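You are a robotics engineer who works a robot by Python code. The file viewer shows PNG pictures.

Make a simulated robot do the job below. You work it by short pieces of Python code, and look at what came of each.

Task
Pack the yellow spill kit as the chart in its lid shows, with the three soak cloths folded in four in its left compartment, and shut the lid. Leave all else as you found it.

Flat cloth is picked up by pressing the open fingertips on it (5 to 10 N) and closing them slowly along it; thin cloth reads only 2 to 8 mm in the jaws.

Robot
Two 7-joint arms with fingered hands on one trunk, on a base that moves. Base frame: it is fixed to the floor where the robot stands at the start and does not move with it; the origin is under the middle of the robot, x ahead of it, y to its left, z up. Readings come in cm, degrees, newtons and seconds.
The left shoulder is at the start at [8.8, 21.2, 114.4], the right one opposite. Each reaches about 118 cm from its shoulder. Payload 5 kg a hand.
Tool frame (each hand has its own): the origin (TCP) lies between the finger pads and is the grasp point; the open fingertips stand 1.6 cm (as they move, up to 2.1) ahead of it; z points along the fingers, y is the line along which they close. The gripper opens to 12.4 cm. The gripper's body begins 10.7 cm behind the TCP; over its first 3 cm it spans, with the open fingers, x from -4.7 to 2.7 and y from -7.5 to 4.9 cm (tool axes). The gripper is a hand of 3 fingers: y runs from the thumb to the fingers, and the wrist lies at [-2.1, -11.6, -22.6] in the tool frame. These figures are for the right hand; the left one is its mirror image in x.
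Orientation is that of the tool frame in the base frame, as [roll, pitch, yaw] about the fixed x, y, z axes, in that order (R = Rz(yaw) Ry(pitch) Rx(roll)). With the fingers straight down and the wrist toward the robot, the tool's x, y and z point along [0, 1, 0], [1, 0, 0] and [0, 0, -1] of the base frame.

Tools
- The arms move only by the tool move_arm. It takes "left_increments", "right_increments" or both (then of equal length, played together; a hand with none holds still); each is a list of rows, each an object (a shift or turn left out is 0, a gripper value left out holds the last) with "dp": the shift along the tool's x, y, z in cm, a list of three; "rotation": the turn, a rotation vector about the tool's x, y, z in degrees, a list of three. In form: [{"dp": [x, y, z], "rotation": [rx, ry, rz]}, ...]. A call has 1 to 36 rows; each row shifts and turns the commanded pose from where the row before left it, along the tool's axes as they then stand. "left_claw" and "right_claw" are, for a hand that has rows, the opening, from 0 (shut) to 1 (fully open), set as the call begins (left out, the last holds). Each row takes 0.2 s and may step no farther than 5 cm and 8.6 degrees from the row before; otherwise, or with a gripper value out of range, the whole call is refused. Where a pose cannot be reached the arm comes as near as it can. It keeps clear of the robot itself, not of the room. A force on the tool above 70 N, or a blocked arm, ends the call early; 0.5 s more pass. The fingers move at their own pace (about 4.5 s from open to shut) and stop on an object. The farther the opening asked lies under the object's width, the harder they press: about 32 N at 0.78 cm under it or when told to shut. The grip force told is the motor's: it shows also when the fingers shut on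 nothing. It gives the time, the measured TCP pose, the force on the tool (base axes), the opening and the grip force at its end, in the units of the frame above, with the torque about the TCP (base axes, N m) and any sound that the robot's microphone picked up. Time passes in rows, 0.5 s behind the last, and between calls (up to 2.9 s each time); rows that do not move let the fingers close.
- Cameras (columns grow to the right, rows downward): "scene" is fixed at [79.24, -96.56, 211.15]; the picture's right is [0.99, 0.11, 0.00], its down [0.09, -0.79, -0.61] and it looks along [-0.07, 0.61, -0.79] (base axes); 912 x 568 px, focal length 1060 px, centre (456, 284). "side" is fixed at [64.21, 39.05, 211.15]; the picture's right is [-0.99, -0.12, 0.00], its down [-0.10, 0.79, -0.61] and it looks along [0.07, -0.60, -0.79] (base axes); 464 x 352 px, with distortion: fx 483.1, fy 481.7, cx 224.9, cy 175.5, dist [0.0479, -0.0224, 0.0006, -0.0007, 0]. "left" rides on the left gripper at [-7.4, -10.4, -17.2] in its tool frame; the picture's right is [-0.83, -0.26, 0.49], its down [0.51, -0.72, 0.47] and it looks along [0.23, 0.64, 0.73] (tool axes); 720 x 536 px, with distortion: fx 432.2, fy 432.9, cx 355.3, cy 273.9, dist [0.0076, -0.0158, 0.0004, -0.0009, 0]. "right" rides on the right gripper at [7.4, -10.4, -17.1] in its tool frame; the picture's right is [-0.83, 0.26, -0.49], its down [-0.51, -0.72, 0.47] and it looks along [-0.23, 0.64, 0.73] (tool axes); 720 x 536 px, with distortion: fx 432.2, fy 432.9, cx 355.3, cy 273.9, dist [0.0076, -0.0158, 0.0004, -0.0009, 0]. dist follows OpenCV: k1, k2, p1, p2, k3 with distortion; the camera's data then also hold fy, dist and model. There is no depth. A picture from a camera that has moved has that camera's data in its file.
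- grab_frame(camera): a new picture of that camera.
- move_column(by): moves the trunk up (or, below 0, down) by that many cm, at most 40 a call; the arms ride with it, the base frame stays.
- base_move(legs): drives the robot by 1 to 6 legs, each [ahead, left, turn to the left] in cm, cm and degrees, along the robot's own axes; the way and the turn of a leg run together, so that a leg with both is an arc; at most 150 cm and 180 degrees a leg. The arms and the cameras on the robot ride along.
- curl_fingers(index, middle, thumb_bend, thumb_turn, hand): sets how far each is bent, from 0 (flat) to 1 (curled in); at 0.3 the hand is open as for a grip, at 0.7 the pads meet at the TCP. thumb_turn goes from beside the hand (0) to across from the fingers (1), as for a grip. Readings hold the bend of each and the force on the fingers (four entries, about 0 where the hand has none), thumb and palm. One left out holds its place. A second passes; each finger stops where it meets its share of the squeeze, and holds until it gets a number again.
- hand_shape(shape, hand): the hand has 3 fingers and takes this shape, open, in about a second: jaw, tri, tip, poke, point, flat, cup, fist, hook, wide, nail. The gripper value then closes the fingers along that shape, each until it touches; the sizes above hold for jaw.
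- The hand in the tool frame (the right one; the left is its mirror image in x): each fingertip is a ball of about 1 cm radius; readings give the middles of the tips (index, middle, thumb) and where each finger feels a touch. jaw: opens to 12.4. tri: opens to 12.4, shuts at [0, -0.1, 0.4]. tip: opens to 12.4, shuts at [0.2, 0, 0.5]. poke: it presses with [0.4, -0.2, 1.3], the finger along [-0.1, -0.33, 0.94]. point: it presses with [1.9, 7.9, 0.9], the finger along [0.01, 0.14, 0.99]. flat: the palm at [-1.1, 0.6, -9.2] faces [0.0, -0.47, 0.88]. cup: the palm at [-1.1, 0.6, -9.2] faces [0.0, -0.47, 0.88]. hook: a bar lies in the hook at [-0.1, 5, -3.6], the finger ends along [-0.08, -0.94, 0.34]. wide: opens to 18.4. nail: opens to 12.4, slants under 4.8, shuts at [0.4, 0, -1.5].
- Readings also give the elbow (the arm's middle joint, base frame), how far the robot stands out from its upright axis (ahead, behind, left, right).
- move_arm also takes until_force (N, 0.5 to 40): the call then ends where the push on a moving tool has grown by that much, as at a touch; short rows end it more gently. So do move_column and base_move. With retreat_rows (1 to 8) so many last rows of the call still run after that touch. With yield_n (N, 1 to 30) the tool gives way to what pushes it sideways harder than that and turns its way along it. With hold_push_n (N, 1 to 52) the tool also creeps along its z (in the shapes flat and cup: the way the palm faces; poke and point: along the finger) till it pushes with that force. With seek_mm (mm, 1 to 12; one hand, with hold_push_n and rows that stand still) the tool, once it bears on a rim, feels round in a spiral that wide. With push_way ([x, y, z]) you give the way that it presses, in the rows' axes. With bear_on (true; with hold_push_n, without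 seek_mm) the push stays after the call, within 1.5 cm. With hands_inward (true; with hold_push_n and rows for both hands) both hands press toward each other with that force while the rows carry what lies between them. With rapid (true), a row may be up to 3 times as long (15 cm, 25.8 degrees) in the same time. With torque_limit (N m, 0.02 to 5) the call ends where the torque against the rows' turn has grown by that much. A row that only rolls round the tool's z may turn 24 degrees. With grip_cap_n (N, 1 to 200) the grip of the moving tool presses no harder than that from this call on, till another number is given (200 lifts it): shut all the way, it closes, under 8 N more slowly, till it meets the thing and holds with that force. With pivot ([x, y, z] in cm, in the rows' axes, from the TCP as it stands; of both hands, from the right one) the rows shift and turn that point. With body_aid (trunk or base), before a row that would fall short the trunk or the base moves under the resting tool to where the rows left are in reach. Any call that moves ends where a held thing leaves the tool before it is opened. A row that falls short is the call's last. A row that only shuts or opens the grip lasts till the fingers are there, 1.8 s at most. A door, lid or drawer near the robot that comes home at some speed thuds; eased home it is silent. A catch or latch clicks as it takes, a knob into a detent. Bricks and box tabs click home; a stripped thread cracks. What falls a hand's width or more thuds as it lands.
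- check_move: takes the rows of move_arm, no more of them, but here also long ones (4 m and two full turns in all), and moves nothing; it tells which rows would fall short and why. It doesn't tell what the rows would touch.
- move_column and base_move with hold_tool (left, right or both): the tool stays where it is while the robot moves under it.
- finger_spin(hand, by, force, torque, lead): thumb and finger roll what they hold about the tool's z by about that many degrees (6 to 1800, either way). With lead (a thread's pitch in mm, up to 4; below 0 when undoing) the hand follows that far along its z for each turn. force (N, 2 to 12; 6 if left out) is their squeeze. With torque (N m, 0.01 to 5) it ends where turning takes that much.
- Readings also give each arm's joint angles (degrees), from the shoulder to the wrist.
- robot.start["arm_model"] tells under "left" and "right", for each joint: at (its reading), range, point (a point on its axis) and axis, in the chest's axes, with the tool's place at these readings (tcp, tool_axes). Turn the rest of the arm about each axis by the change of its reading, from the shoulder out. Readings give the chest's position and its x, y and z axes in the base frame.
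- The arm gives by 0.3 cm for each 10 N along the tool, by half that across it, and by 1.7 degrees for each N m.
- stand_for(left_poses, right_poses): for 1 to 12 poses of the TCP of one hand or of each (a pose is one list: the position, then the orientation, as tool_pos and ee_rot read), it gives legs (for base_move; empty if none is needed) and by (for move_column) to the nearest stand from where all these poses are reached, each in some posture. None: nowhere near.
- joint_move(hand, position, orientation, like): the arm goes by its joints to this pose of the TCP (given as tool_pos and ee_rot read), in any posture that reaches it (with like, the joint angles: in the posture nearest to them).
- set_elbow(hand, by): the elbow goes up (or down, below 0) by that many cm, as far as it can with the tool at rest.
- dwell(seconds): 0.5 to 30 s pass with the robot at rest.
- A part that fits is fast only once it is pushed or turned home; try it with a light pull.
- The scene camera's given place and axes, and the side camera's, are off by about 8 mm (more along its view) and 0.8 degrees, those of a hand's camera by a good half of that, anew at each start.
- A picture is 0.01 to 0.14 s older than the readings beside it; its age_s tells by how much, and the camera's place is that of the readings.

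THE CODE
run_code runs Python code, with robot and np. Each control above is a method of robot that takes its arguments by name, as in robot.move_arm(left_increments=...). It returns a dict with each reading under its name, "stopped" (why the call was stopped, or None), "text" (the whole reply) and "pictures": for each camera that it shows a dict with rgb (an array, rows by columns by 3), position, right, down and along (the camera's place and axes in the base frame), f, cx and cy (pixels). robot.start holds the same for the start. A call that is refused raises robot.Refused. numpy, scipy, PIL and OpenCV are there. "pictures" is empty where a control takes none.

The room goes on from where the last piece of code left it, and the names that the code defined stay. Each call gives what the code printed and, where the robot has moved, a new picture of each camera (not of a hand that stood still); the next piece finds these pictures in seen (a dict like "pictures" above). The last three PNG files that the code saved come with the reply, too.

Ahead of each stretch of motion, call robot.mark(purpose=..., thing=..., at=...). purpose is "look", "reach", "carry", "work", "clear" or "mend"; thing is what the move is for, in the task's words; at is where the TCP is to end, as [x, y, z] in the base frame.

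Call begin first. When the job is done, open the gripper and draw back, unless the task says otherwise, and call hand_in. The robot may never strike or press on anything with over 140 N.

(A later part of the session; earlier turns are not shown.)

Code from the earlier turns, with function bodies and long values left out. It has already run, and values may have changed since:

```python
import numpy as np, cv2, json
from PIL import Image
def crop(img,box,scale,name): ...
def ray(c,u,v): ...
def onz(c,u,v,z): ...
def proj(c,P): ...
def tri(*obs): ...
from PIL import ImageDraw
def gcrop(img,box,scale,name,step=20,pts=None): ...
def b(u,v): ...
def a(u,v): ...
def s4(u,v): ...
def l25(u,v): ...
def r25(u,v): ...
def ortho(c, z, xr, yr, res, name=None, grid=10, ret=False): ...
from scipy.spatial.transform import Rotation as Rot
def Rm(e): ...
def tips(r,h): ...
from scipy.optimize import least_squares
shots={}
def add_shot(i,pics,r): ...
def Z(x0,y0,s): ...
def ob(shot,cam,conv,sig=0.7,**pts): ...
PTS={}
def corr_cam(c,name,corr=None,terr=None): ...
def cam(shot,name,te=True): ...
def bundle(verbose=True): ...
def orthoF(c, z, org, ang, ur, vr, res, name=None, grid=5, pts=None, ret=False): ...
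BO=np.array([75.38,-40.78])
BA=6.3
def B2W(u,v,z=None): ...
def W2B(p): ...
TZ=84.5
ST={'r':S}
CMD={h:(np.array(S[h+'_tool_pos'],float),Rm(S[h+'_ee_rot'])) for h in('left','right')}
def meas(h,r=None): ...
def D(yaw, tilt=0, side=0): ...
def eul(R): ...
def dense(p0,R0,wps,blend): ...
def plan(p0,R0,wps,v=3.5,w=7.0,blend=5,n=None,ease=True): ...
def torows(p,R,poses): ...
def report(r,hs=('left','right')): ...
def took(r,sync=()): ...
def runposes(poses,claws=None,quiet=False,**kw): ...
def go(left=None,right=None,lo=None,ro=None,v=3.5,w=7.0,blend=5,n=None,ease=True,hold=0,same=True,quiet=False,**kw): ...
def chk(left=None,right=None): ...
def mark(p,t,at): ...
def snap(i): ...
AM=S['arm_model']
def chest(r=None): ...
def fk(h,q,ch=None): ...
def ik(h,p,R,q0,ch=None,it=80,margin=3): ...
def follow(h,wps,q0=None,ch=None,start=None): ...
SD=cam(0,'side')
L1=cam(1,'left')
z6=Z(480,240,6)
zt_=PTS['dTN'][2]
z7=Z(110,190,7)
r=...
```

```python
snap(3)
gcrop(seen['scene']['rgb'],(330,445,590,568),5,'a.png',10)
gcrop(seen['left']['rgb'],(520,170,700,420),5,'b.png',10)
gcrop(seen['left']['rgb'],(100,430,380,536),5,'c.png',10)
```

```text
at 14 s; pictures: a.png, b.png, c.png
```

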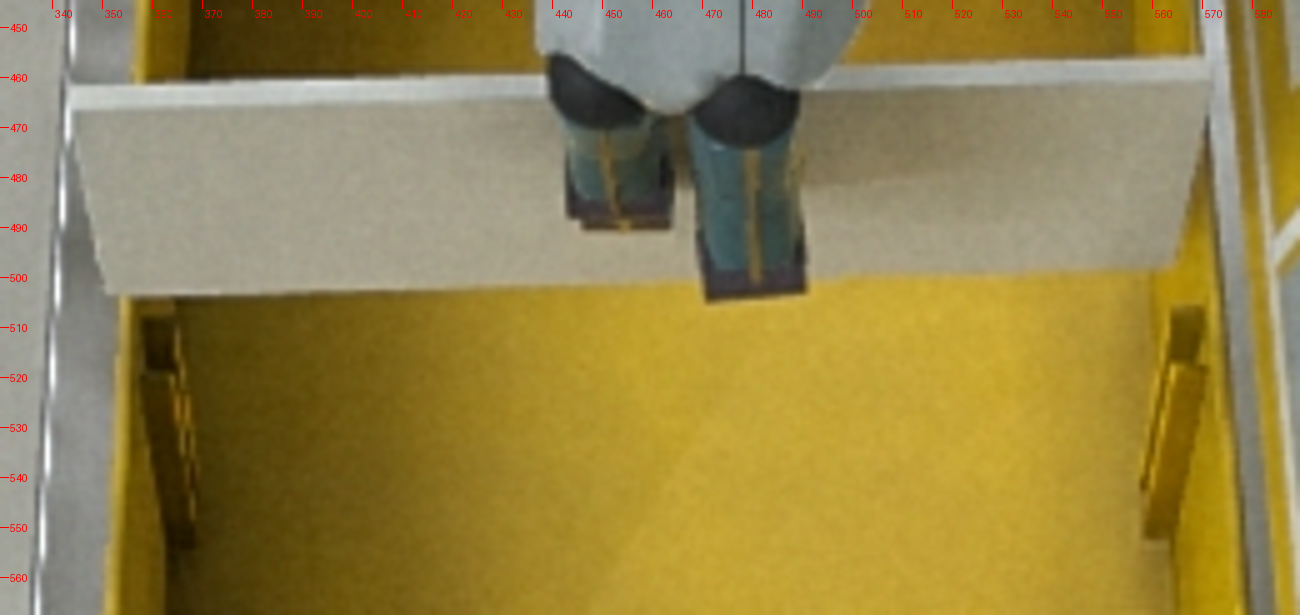

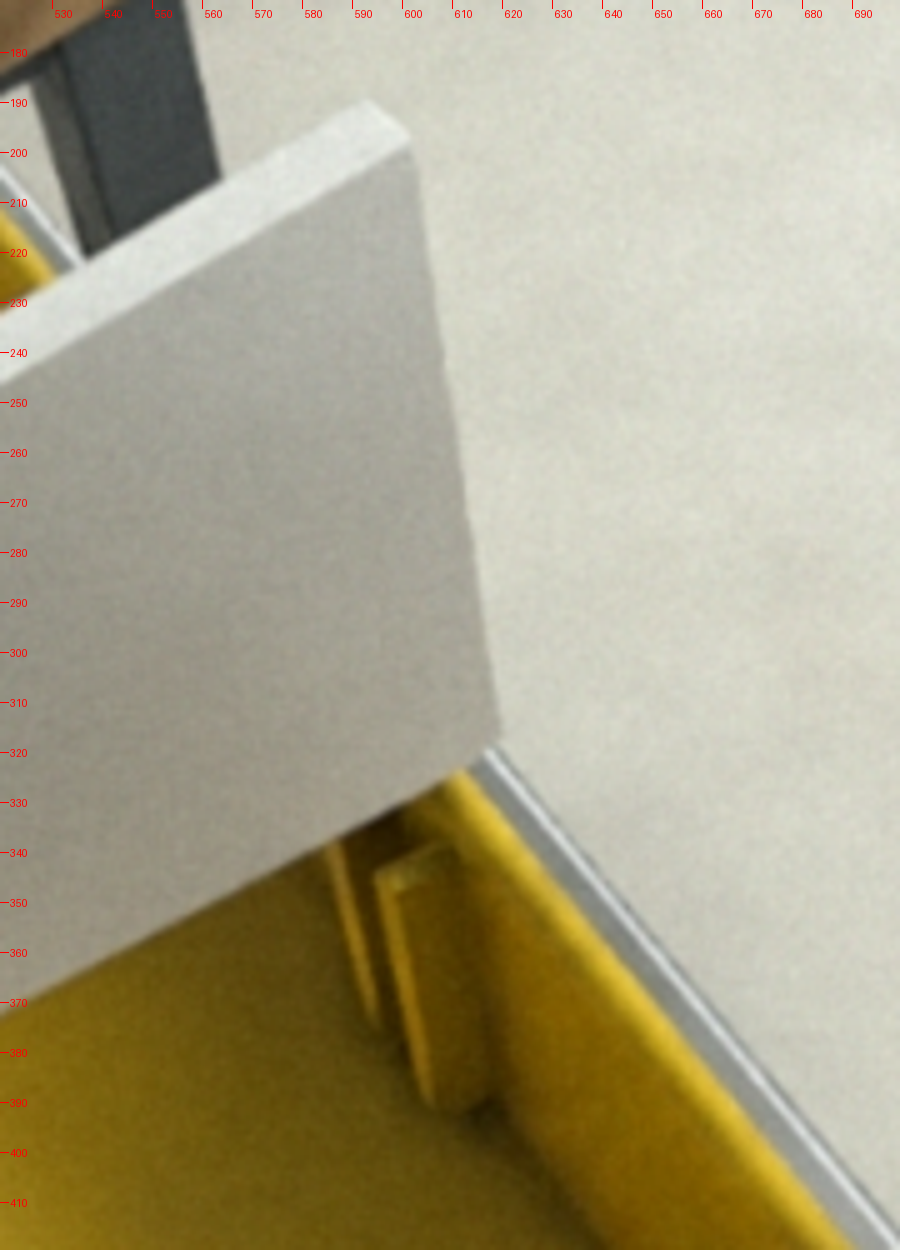

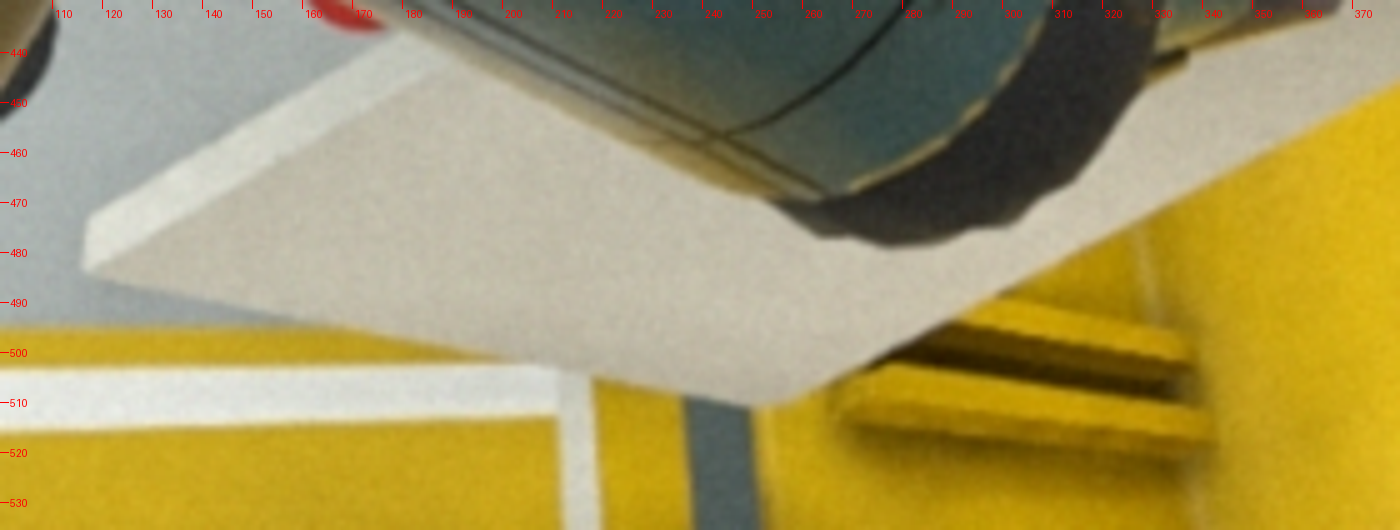

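```python
za=Z(330,445,5);zb=Z(520,170,5);zc=Z(100,430,5)
ob(3,'left',None,1.5,rimFR=(458.5,141.5))
ob(3,'left',zb,1.2,gFLt=(378,872),gFLb=(428,1108))
ob(3,'left',zc,1.2,gBLb=(1212,428),gBRb=(1196,357))
ob(0,'scene',Z(540,390,6),1.0,gBRb=(111,973),gBLb=(109,915))
ob(0,'right',Z(170,140,4.5),1.0,gBRb=(154,355),gBLb=(117,335))
ob(0,'scene',Z(260,460,8),1.0,gFLt=(838,388))
ob(3,'scene',za,0.7,hTNa=(69,89),hTNb=(71,111),hTFa=(1209,57),hTFb=(1210,79))
ob(3,'left',zb,0.7,hTNa=(412,140),hTNb=(369,98))
ob(3,'left',zc,0.7,hTFa=(82,272),hTFb=(88,218))
bundle(False)
for n in('hTNa','hTNb','hTFa','hTFb','gFLt','gBLb','gBRb','rimFL','rimFR','rimBL','rimBR'): print(n,W2B(PTS[n]))
SC=cam(0,'scene');L3=cam(3,'left')
def fitrigid(obs,x0):
    def f(x):
        R=Rot.from_euler('xyz',x[3:],degrees=True).as_matrix()
        return np.concatenate([proj(c,x[:3]+R@np.array(p))[0]-np.array(uv) for c,p,uv in obs])
    s=least_squares(f,x0);return s.x,s.fun
hl=12.52
obs=[(SC,(-hl,.3,10),za(69,89)),(SC,(-hl,-.3,10),za(71,111)),(SC,(hl,.3,10),za(1209,57)),(SC,(hl,-.3,10),za(1210,79)),(SC,(-hl,-.3,0),za(106,296)),(SC,(hl,-.3,0),za(1174,266)),
     (L3,(-hl,.3,10),zb(412,140)),(L3,(-hl,-.3,10),zb(369,98)),(L3,(-hl,.3,0),zb(503,738)),(L3,(hl,.3,10),zc(82,272)),(L3,(hl,-.3,10),zc(88,218)),(L3,(hl,.3,0),zc(778,408))]
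x,res=fitrigid(obs,np.array([75,-42,97,0,0,6.]));print(W2B(x[:3]),x[3:],res)
x2,res=fitrigid(obs[6:],x);print(W2B(x2[:3]),x2[3:],res)
def ortho_u(c,u,vr,zr,res,name):
    vs=vr[1]-(np.arange(int((vr[1]-vr[0])*res))+.5)/res; zs=zr[1]-(np.arange(int((zr[1]-zr[0])*res))+.5)/res
    V,Zz=np.meshgrid(vs,zs);xy=B2W(u+0*V.ravel(),V.ravel()).T
    uv=proj(c,np.c_[xy,Zz.ravel()]).astype(np.float32)
    return cv2.remap(np.ascontiguousarray(c['rgb']),uv[:,0].reshape(V.shape),uv[:,1].reshape(V.shape),cv2.INTER_CUBIC)
ims=[ortho_u(c,u,(-4,2),(84,98),45,'') for c,u in((L3,11.9),(cam(0,'right'),11.9),(SC,11.9),(L3,-11.9),(SC,-11.9))]
I=Image.fromarray(np.concatenate(ims,1));d=ImageDraw.Draw(I,'RGBA')
for k in range(5):
    for v in(0,-1,-2): X=k*270+(2-v)*45;d.line([X,0,X,630],fill=(255,0,0,110));d.text((X+2,2),str(v),fill=(255,0,0))
I.save('a.png')
```

```text
hTNa [-13.13  -1.03 107.6 ]
hTNb [-13.13  -1.54 107.61]
hTFa [ 11.78  -0.53 107.67]
hTFb [ 11.78  -1.05 107.66]
gFLt [-11.62  -0.7   95.61]
gBLb [12.05 -0.79 85.65]
gBRb [12.07 -2.01 85.53]
rimFL [-12.65  20.61  96.46]
rimFR [-12.58 -20.74  96.47]
rimBL [12.96 20.61 96.46]
rimBR [ 12.83 -20.95  96.45]
[-0.65 -0.66 97.58] [2.32 0.05 7.43] [ 0.04 -0.   -0.52  0.63  0.7   0.43  1.02  1.03 -0.59  1.04  0.03  1.25  0.99 -0.05 -0.76 -0.68  1.16  0.36  0.28  1.38  0.45 -0.08 -2.35  0.1 ]
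[-0.64 -0.7  97.55] [2.23 0.03 7.43] [ 0.7   0.15 -1.03 -0.49  0.66  0.12  0.69  1.04  0.83 -0.41 -2.24 -0.42]
at 14 s; pictures: a.png
```

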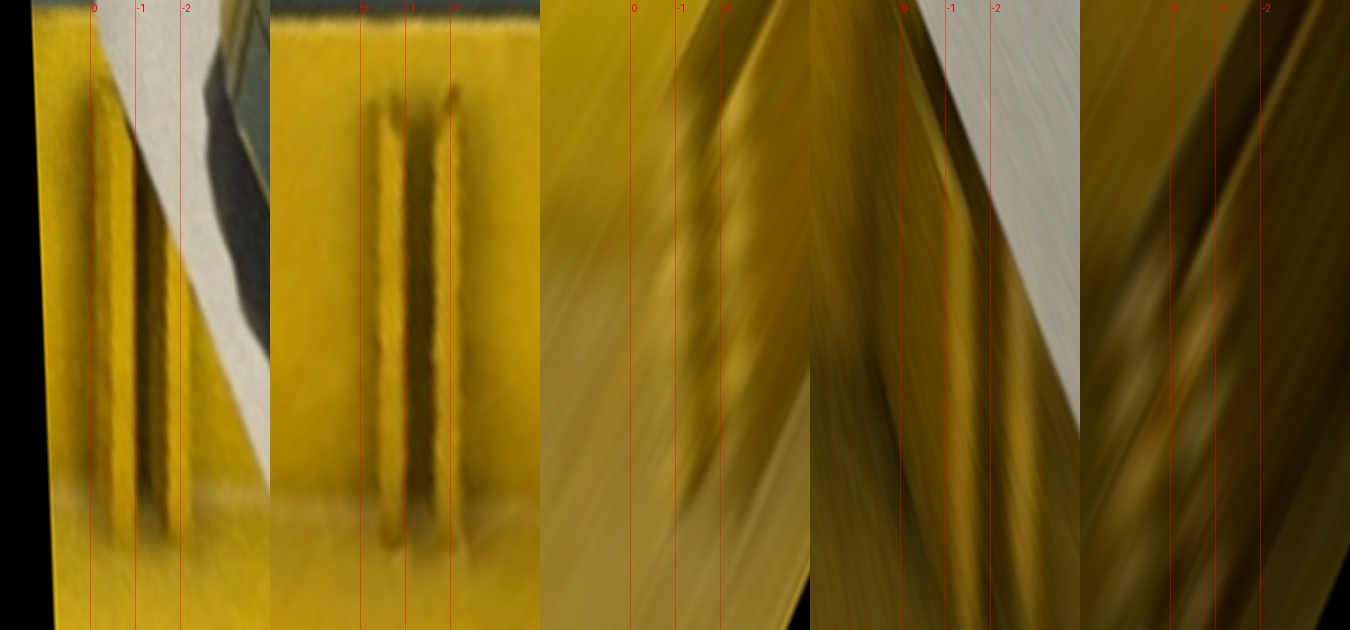

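```python
SC=cam(0,'scene')
print(W2B(onz(SC,*za(140,372),95.4)),W2B(onz(SC,*za(1206,365),95.4)),W2B(onz(SC,*za(175,372),95.4)),W2B(onz(SC,*za(1172,365),95.4)))
im=orthoF(SC,96.45,BO,BA,(-15,15),(0,15),50,ret=True).astype(float).mean(1)
us=15-(np.arange(im.shape[0])+.5)/50
for i in list(range(70,140,3))+list(range(1365,1420,3)): print(round(us[i],2),im[i].round(0),end=' ; ')
```

```text
[-12.42  -1.98  95.4 ] [12.71 -2.06 95.4 ] [-11.59  -1.98  95.4 ] [11.91 -2.05 95.4 ]
13.59 [161. 160. 152.] ; 13.53 [162. 164. 162.] ; 13.47 [158. 160. 161.] ; 13.41 [147. 150. 150.] ; 13.35 [137. 139. 138.] ; 13.29 [135. 135. 130.] ; 13.23 [132. 129. 116.] ; 13.17 [120. 112.  89.] ; 13.11 [111.  98.  61.] ; 13.05 [122. 103.  49.] ; 12.99 [145. 122.  50.] ; 12.93 [165. 139.  50.] ; 12.87 [175. 147.  44.] ; 12.81 [178. 148.  34.] ; 12.75 [176. 145.  23.] ; 12.69 [174. 142.  14.] ; 12.63 [172. 141.   9.] ; 12.57 [172. 140.   7.] ; 12.51 [172. 140.   6.] ; 12.45 [172. 140.   6.] ; 12.39 [172. 140.   6.] ; 12.33 [172. 139.   6.] ; 12.27 [171. 138.   6.] ; 12.21 [169. 136.   6.] ; -12.31 [107.  80.   3.] ; -12.37 [106.  80.   2.] ; -12.43 [106.  81.   2.] ; -12.49 [113.  88.   6.] ; -12.55 [127. 102.  18.] ; -12.61 [143. 118.  34.] ; -12.67 [155. 131.  50.] ; -12.73 [161. 139.  67.] ; -12.79 [160. 142.  83.] ; -12.85 [152. 138.  94.] ; -12.91 [140. 130. 102.] ; -12.97 [131. 126. 109.] ; -13.03 [127. 125. 116.] ; -13.09 [125. 125. 121.] ; -13.15 [125. 126. 122.] ; -13.21 [124. 126. 123.] ; -13.27 [125. 126. 123.] ; -13.33 [125. 126. 124.] ; -13.39 [126. 127. 124.] ;
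at 14 s; pictures: none, as the robot has not moved
```

```python
def correct(h,pobj,Robj,ptgt,Rtgt):
    p,R=CMD[h];dR=Rtgt@Robj.T
    return np.array(ptgt)+dR@(p-np.array(pobj)),dR@R
pobj=x[:3].copy();pobj[:2]+=B2W(-.02,0)-BO
p1,R1=correct('left',pobj,Rm([2.28,0.04,7.43]),B2W(0.14,-1.33,97.1),Rm([0,0,6.3]))
print(p1,eul(R1))
r=go(left=[(p1,R1)],v=.5,w=1.5)
r=go(left=[(p1-[0,0,3.0],)],v=.4,ease=False,until_force=3)
```

```text
[ 76.34 -42.26 104.84] [177.72  -0.08   5.17]
left pos [ 76.36 -42.27 104.84] rot [177.6   0.    5.3] F [-0.1  0.1 -1.4] T [-0.01 -0.02  0.01] open 0.17 grip 24.8 elb [ 54.   8. 120.] q [130. -12. -83.  51. 107. -62. -24.]
  | left joints allow a turn about the tool's z of: [20.0, -100.0]
left pos [ 76.4  -42.25 101.81] rot [177.7   0.    5.4] F [-0.4 -0.1 -1.5] T [ 0.   -0.05  0.03] open 0.17 grip 24.7 elb [ 55.   8. 119.] q [128. -11. -84.  52. 105. -60. -24.]
  | left joints allow a turn about the tool's z of: [20.0, -100.0]
at 16 s; pictures: scene, left, side
```

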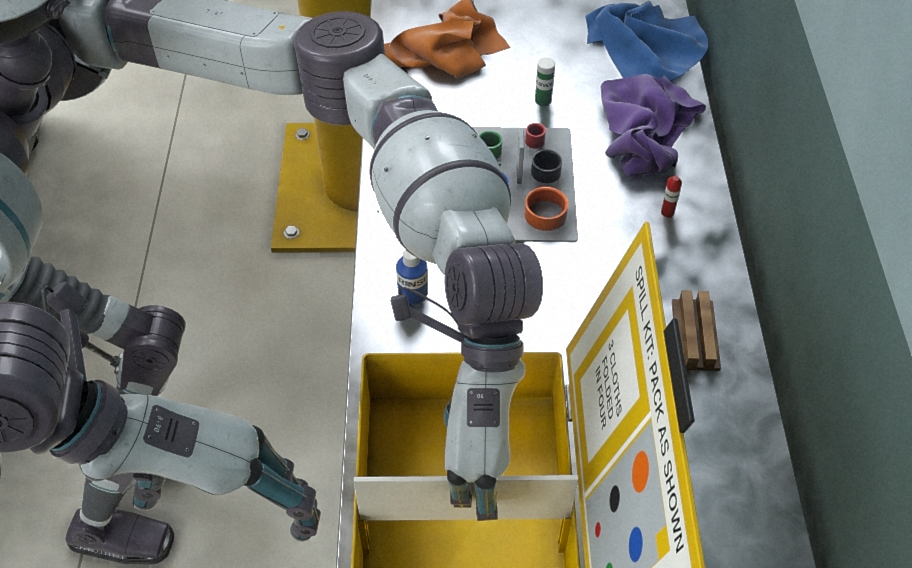

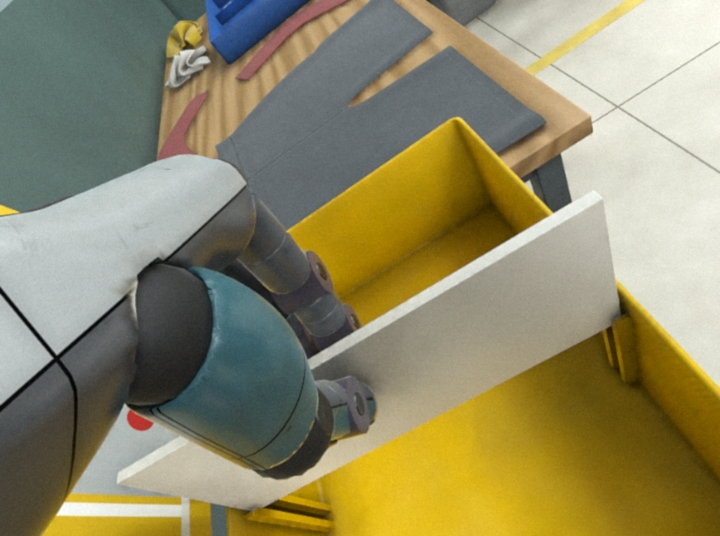

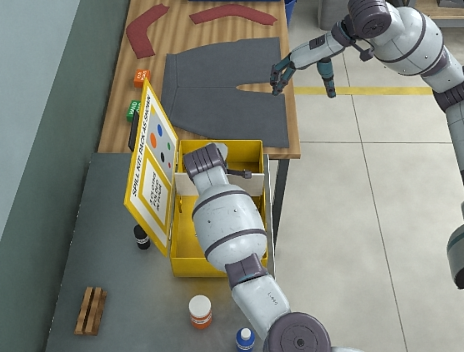

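```python
r=go(left=[(p1-[0,0,12.3],)],v=.5,ease=False,until_force=6)
```

```text
STOPPED: stopped in row 19 (left hand): the force on the tool changed by as much as was asked; the commanded pose now lies on the row's line, as far along as the tool got
left pos [ 76.39 -42.26  93.38] rot [177.7   0.    5.4] F [0.3 0.7 0. ] T [-0.02 -0.01  0.02] open 0.14 grip 25.1 elb [ 55.   9. 114.] q [122. -11. -87.  54. 103. -55. -25.]
  | left joints allow a turn about the tool's z of: [30.0, -100.0] | stopped in row 19 (left hand): the force on the tool changed by as much as was asked; the commanded pose now lies on the row's line, as far along as the tool got
  off target left [ 0.05 -0.    0.84]
at 21 s; pictures: scene, left, side
```

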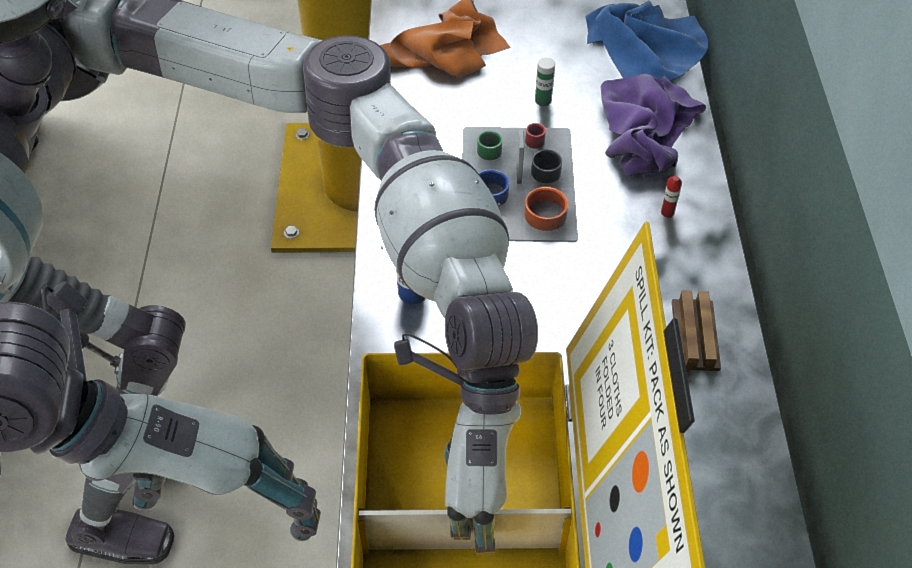

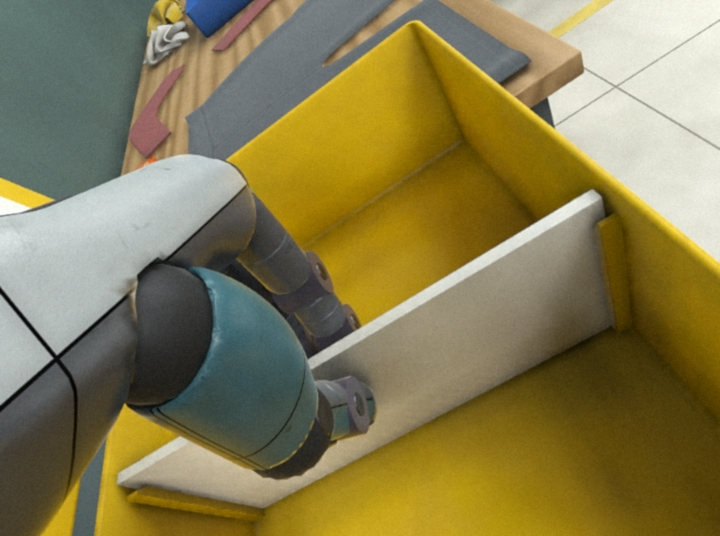

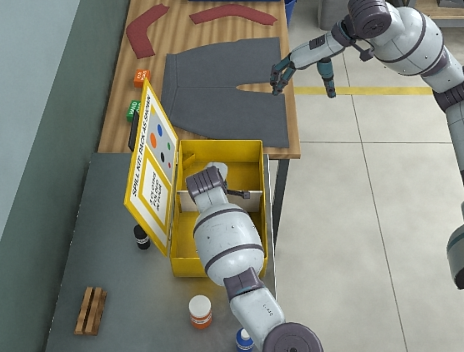

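```python
snap(4)
rng=np.random.default_rng(0)
def sols(h,p,R,n=30,ch=None):
    rg=np.array(AM[h]['range']);out=[]
    for i in range(n):
        q,e,pts=ik(h,np.array(p,float),R,rng.uniform(rg[:,0],rg[:,1]),ch,it=120)
        if e<.1: out.append((q,pts[3]))
    return out
for q,el in sols('right',(78.6,22,104),D(94.6),40): print(q.round(0),el.round(0))
SC=cam(0,'scene');zt=Z(450,110,8)
tc=np.array([onz(SC,*zt(*p),85.05) for p in [(106,136),(963,144),(1024,1045),(302,1036),(88,872)]]);print(tc)
fb=onz(SC,*zt(555,591),85.05);print('fin base near',fb)
for z in(91,92,93,94): print(z,onz(SC,*zt(571,303),z),onz(SC,*zt(569,165),z))
```

```text
[ 119.    5.  -70.   87. -131.   97. -113.] [ 57. -22. 112.]
[ 121.    5.  -72.   87. -130.   96. -112.] [ 57. -22. 113.]
[ 116.    3.  -66.   87. -135.  100. -115.] [ 57. -21. 110.]
[ 111.    1.  -59.   87.   37. -104.   60.] [ 56. -19. 106.]
[ 167.   -5. -132.   87.  102.  -46.   81.] [ 45. -14. 145.]
[ 102.   -6.  -46.   87. -158.  110. -131.] [ 54. -13.  99.]
[136.   7. -92.  87.  67. -82.  77.] [ 56. -24. 125.]
[ 107.   -2.  -54.   87.   31. -107.   55.] [ 55. -17. 103.]
[ 108.   -1.  -55.   87.   33. -106.   57.] [ 55. -17. 104.]
[136.   7. -91.  87.  67. -82.  77.] [ 56. -24. 125.]
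[[68.5  33.37 85.05]
 [86.59 34.98 85.05]
 [88.58 10.17 85.05]
 [74.62  8.98 85.05]
 [70.08 12.76 85.05]]
fin base near [78.78 21.22 85.05]
91 [78.66 23.46 91.  ] [78.38 27.35 91.  ]
92 [78.66 22.46 92.  ] [78.39 26.31 92.  ]
93 [78.67 21.46 93.  ] [78.4  25.28 93.  ]
94 [78.68 20.46 94.  ] [78.41 24.25 94.  ]
at 21 s; pictures: none, as the robot has not moved
```

```python
qs=np.array(ST['r']['right_joint angles'])
qe,e,pts=ik('right',np.array([78.2,23.3,101]),D(94.8),[125,5,-78,87,55,-90,70]);print(qe,e,pts[3])
for t in np.linspace(0,1,11):
    P,Q,pts,_=fk('right',qs+(qe-qs)*t);print(P.round(0),eul(Q).round(0),pts[3].round(0),pts[5].round(0))
follow('right',[((78.6,23.3,91.3),),((78.6,23.3,106),),((72,-20,108),D(150)),(B2W(0,-11.3,106),D(186.3)),(B2W(0,-11.3,92),)],qe,start=(np.array([78.2,23.3,101]),D(94.8)))
za_=Z(470,20,6)
print('green base',onz(SC,*za_(440,480),TZ+.2))
for z in(93,94,95):print(z,onz(SC,*za_(458,259),z))
follow('left',[((76.4,-42.2,104),),((76,0,112),D(60)),((80,58,112),D(80))])
gcrop(seen['scene']['rgb'],(370,0,730,230),3.5,'a.png',20)
```

```text
[123.48   5.43 -79.23  86.83  53.82 -90.7   72.88] 0.000507693848558503 [ 56.79 -22.15 115.31]
[ 55. -57. 124.] [-180.    0.   90.] [ 11. -69. 118.] [ 43. -59. 147.]
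[ 58. -58. 117.] [-177.  -10.   84.] [ 13. -69. 111.] [ 47. -63. 139.]
[ 63. -56. 110.] [-173.  -18.   79.] [ 17. -67. 105.] [ 52. -63. 132.]
[ 68. -50. 104.] [-168.  -24.   77.] [ 23. -65. 100.] [ 59. -60. 126.]
[ 73. -41. 100.] [-164.  -27.   76.] [ 29. -61.  97.] [ 65. -53. 121.]
[ 78. -31.  98.] [-161.  -28.   77.] [ 36. -56.  96.] [ 71. -43. 119.]
[ 81. -19.  98.] [-160.  -26.   80.] [ 43. -50.  97.] [ 75. -31. 119.]
[82. -6. 98.] [-162.  -22.   84.] [ 48. -44. 100.] [ 77. -17. 121.]
[82.  5. 99.] [-166.  -16.   88.] [ 53. -37. 104.] [ 76.  -4. 123.]
[ 80.  15. 100.] [-172.   -9.   92.] [ 56. -29. 109.] [ 72.   9. 124.]
[ 78.  23. 101.] [180.  -0.  95.] [ 57. -22. 115.] [ 67.  20. 124.]
[79. 23. 91.] err 0.0 0.0 q [118.   6. -84.  87.  48. -86.  76.] elb [ 57. -23. 110.] wr [ 67.  20. 114.]
[ 79.  23. 106.] err 0.0 0.0 q [127.   5. -77.  85.  56. -92.  71.] elb [ 57. -22. 118.] wr [ 67.  20. 129.]
[ 72. -20. 108.] err 0.0 0.0 q [116.  55. -60. 104.  99. -78. -11.] elb [ 39. -59. 112.] wr [ 68. -31. 131.]
[ 77. -52. 106.] err 0.0 0.0 q [ 118.   55.  -58.   58.  112. -112.  -83.] elb [ 39. -59. 113.] wr [ 80. -63. 129.]
[ 77. -52.  92.] err 0.0 0.0 q [ 106.   58.  -59.   62.  112. -102.  -89.] elb [ 36. -60. 108.] wr [ 80. -63. 115.]
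green base [81.7  41.81 84.7 ]
93 [81.63 41.76 93.  ]
94 [81.62 40.59 94.  ]
95 [81.6  39.42 95.  ]
[ 76. -42. 104.] err 0.0 0.0 q [129. -12. -83.  51. 106. -62. -24.] elb [ 55.   8. 120.] wr [ 77. -30. 126.]
[ 76.   0. 112.] err 0.0 0.0 q [148.  36. -97. 103.  88. -64.  41.] elb [ 46.  47. 131.] wr [ 67.   8. 135.]
[ 80.  58. 112.] err 0.0 0.0 q [148.  71. -98.  79.  96. -69.  -1.] elb [ 27.  65. 122.] wr [ 69.  62. 135.]
at 21 s; pictures: a.png
```

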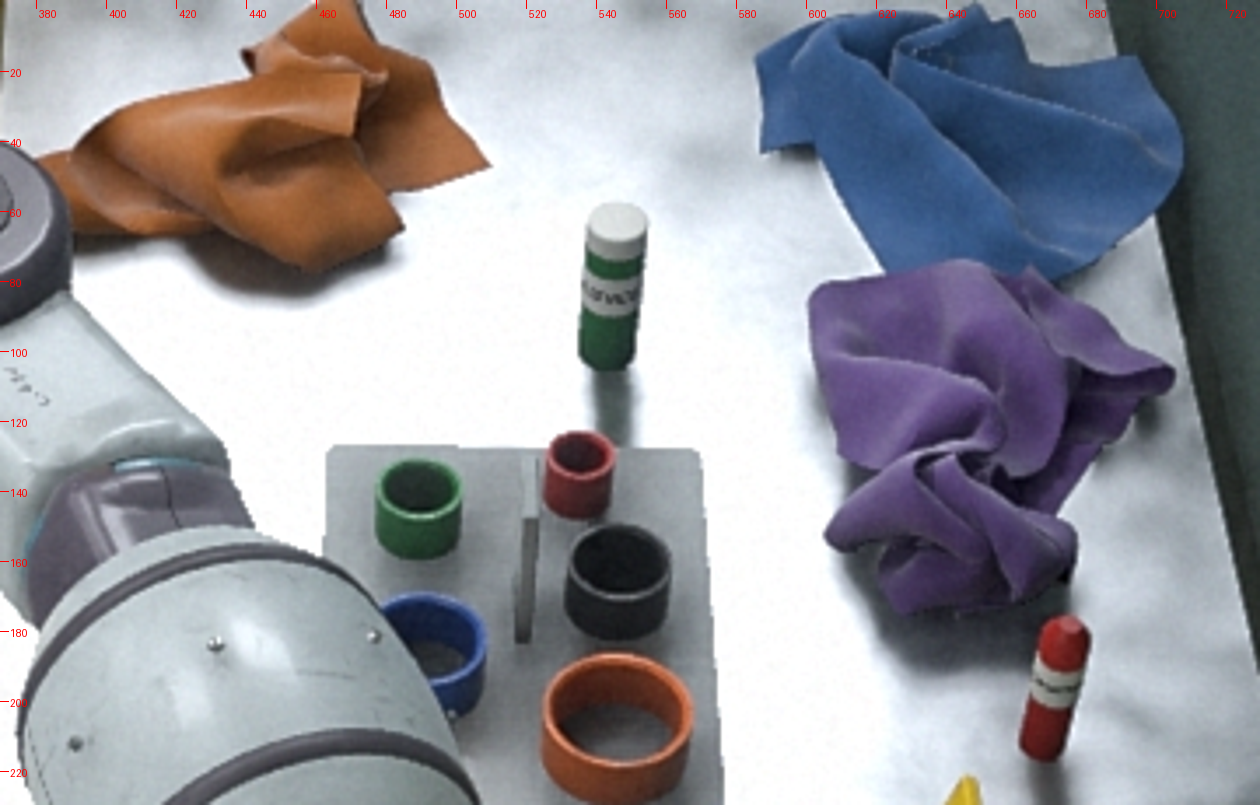

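```python
mark('clear','divider',(76.4,-42.2,103))
r=go(left=[],n=2,lo=3.0,quiet=True)
mark('reach','green bottle',(80,54,110))
r=go(left=[((76.3,-42,103),),((75,0,111),D(55)),((80,54,110),D(75))],lo=6,v=4.5,blend=6)
for path in ([((56,-45,110),D(90)),((66,-10,108),D(92)),((78.2,23.3,101),D(94.8))],
             [((55,-57,106),D(90)),((56,-30,106),D(92)),((78.2,23.3,103),D(94.8))],
             [((68,-50,110),D(90)),((74,-10,108),D(92)),((78.2,23.3,101),D(94.8))]):
    chk(right=path)
```

```text
left pos [ 80.38  54.01 110.08] rot [-179.9    0.    74.6] F [-0.1 -0.3  0. ] T [ 0.05 -0.02  0.03] open 5.94 grip 0.0 elb [ 27.  65. 121.] q [145.  70. -97.  82.  97. -68.  -3.]
  | left joints allow a turn about the tool's z of: [90.0, -160.0]
  off target left [0.38 0.01 0.08]
every row is in reach
right fingertips at the last pose, as now bent (base frame): [[85.2, 24.8, 100.6], [85.5, 22.3, 100.5], [71.0, 22.7, 100.8]]
every row is in reach
right fingertips at the last pose, as now bent (base frame): [[85.2, 24.8, 102.6], [85.5, 22.3, 102.5], [71.0, 22.7, 102.8]]
right hand would fall short: row 3 (row 3: joint 2 at its end (1 is at the shoulder); short by 24.0 cm and 2.0 degrees; another posture of the arm reaches the last pose; with body_aid the robot looks for a place from which the rows are in reach)
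right fingertips at the last pose, as now bent (base frame): [[85.2, 24.8, 100.7], [85.5, 22.3, 100.6], [71.0, 22.7, 100.9]]
at 28 s; pictures: scene, left, side
```

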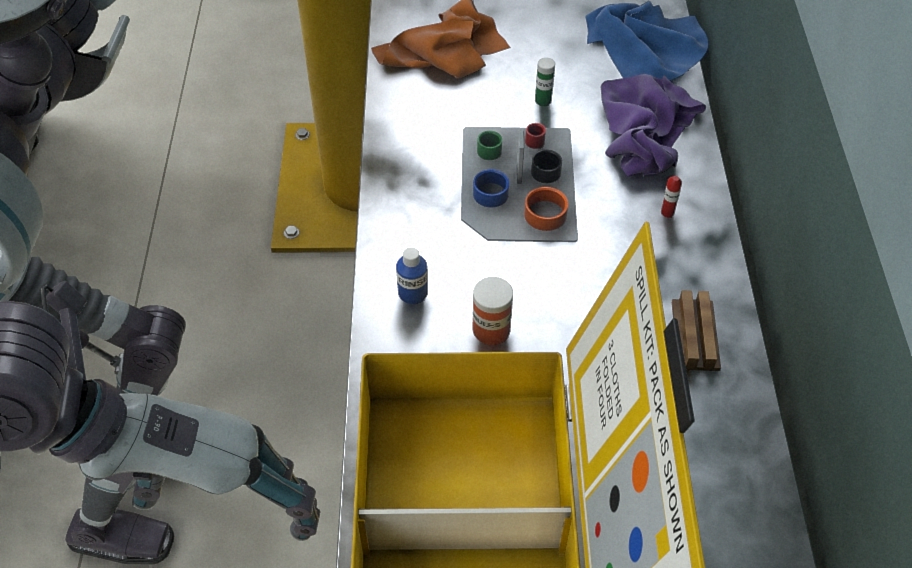

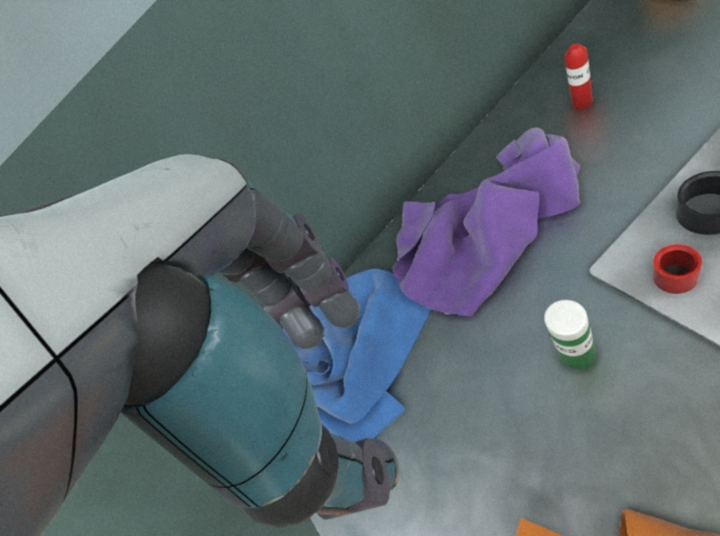

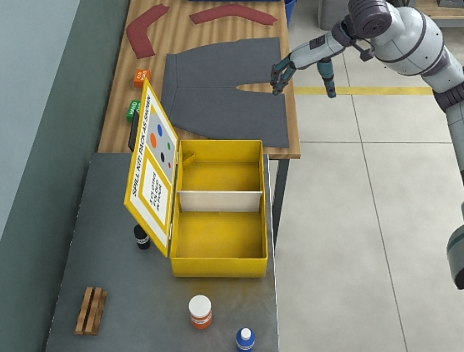

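```python
snap(5)
path=[((55.5,-47,109),D(90)),((63,-12,107),D(92)),((75.5,23.2,101),D(94.8))]
chk(right=path+[((78.6,23.4,91.5),),((78.6,23.3,106),),((70,-20,108),D(150)),(B2W(0,-11.3,106),D(186.3)),(B2W(0,-11.3,92),)])
ps=plan(*CMD['right'],path,4.2,7,5);print(len(ps))
t=robot.check_move(right_increments=torows(*CMD['right'],ps))['text'];print(t)
if 'every row' in t:
    mark('reach','tray',(78.6,23.4,91.5))
    r=go(right=path,ro=4.0,v=4.2,blend=5)
```

```text
every row is in reach
right fingertips at the last pose, as now bent (base frame): [[74.9, -45.0, 91.6], [77.4, -44.7, 91.5], [77.4, -59.1, 91.8]]
24
every row is in reach
right fingertips at the last pose, as now bent (base frame): [[82.5, 24.7, 100.6], [82.8, 22.2, 100.5], [68.3, 22.6, 100.8]]
right pos [ 75.43  23.21 101.  ] rot [-179.7    0.1   94.9] F [-0.5 -0.4  0.3] T [ 0.05 -0.06  0.02] open 4.09 grip 0.2 elb [ 57. -22. 112.] q [120.   5. -75.  91.  50. -96.  73.]
  | right joints allow a turn about the tool's z of: [110.0, -160.0]
at 35 s; pictures: scene, right, side
```

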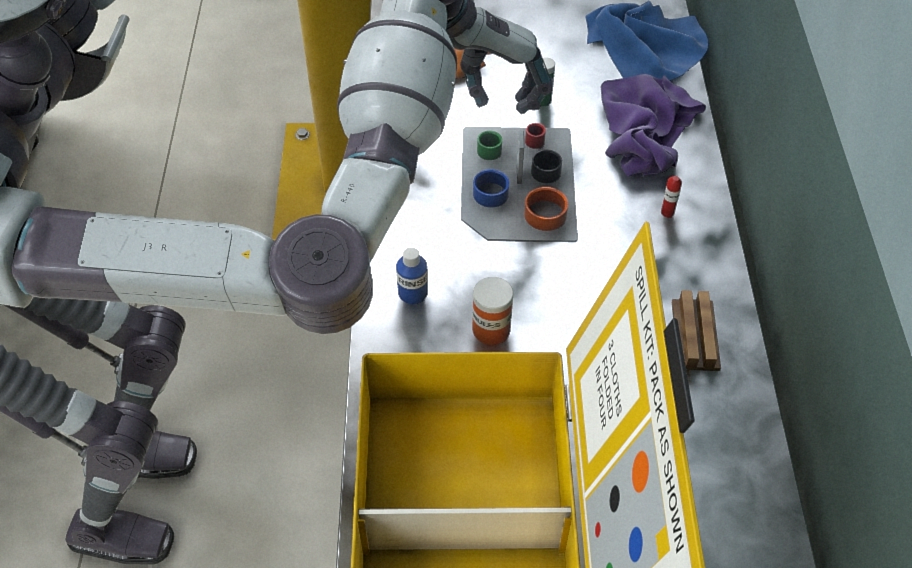

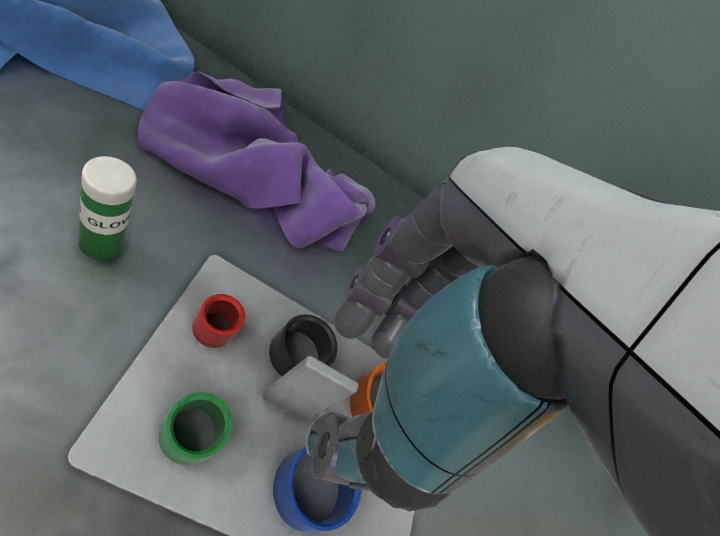

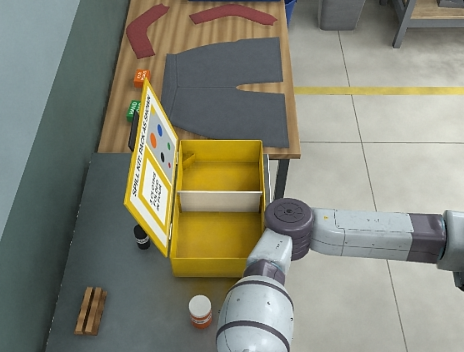

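```python
snap(6)
gcrop(seen['right']['rgb'],(50,140,400,536),3.2,'a.png',20)
gcrop(shots[5]['pics']['left']['rgb'],(520,20,720,380),3.5,'b.png',20)
gcrop(shots[5]['pics']['scene']['rgb'],(520,45,700,225),6,'c.png',10)
```

```text
at 35 s; pictures: a.png, b.png, c.png
```

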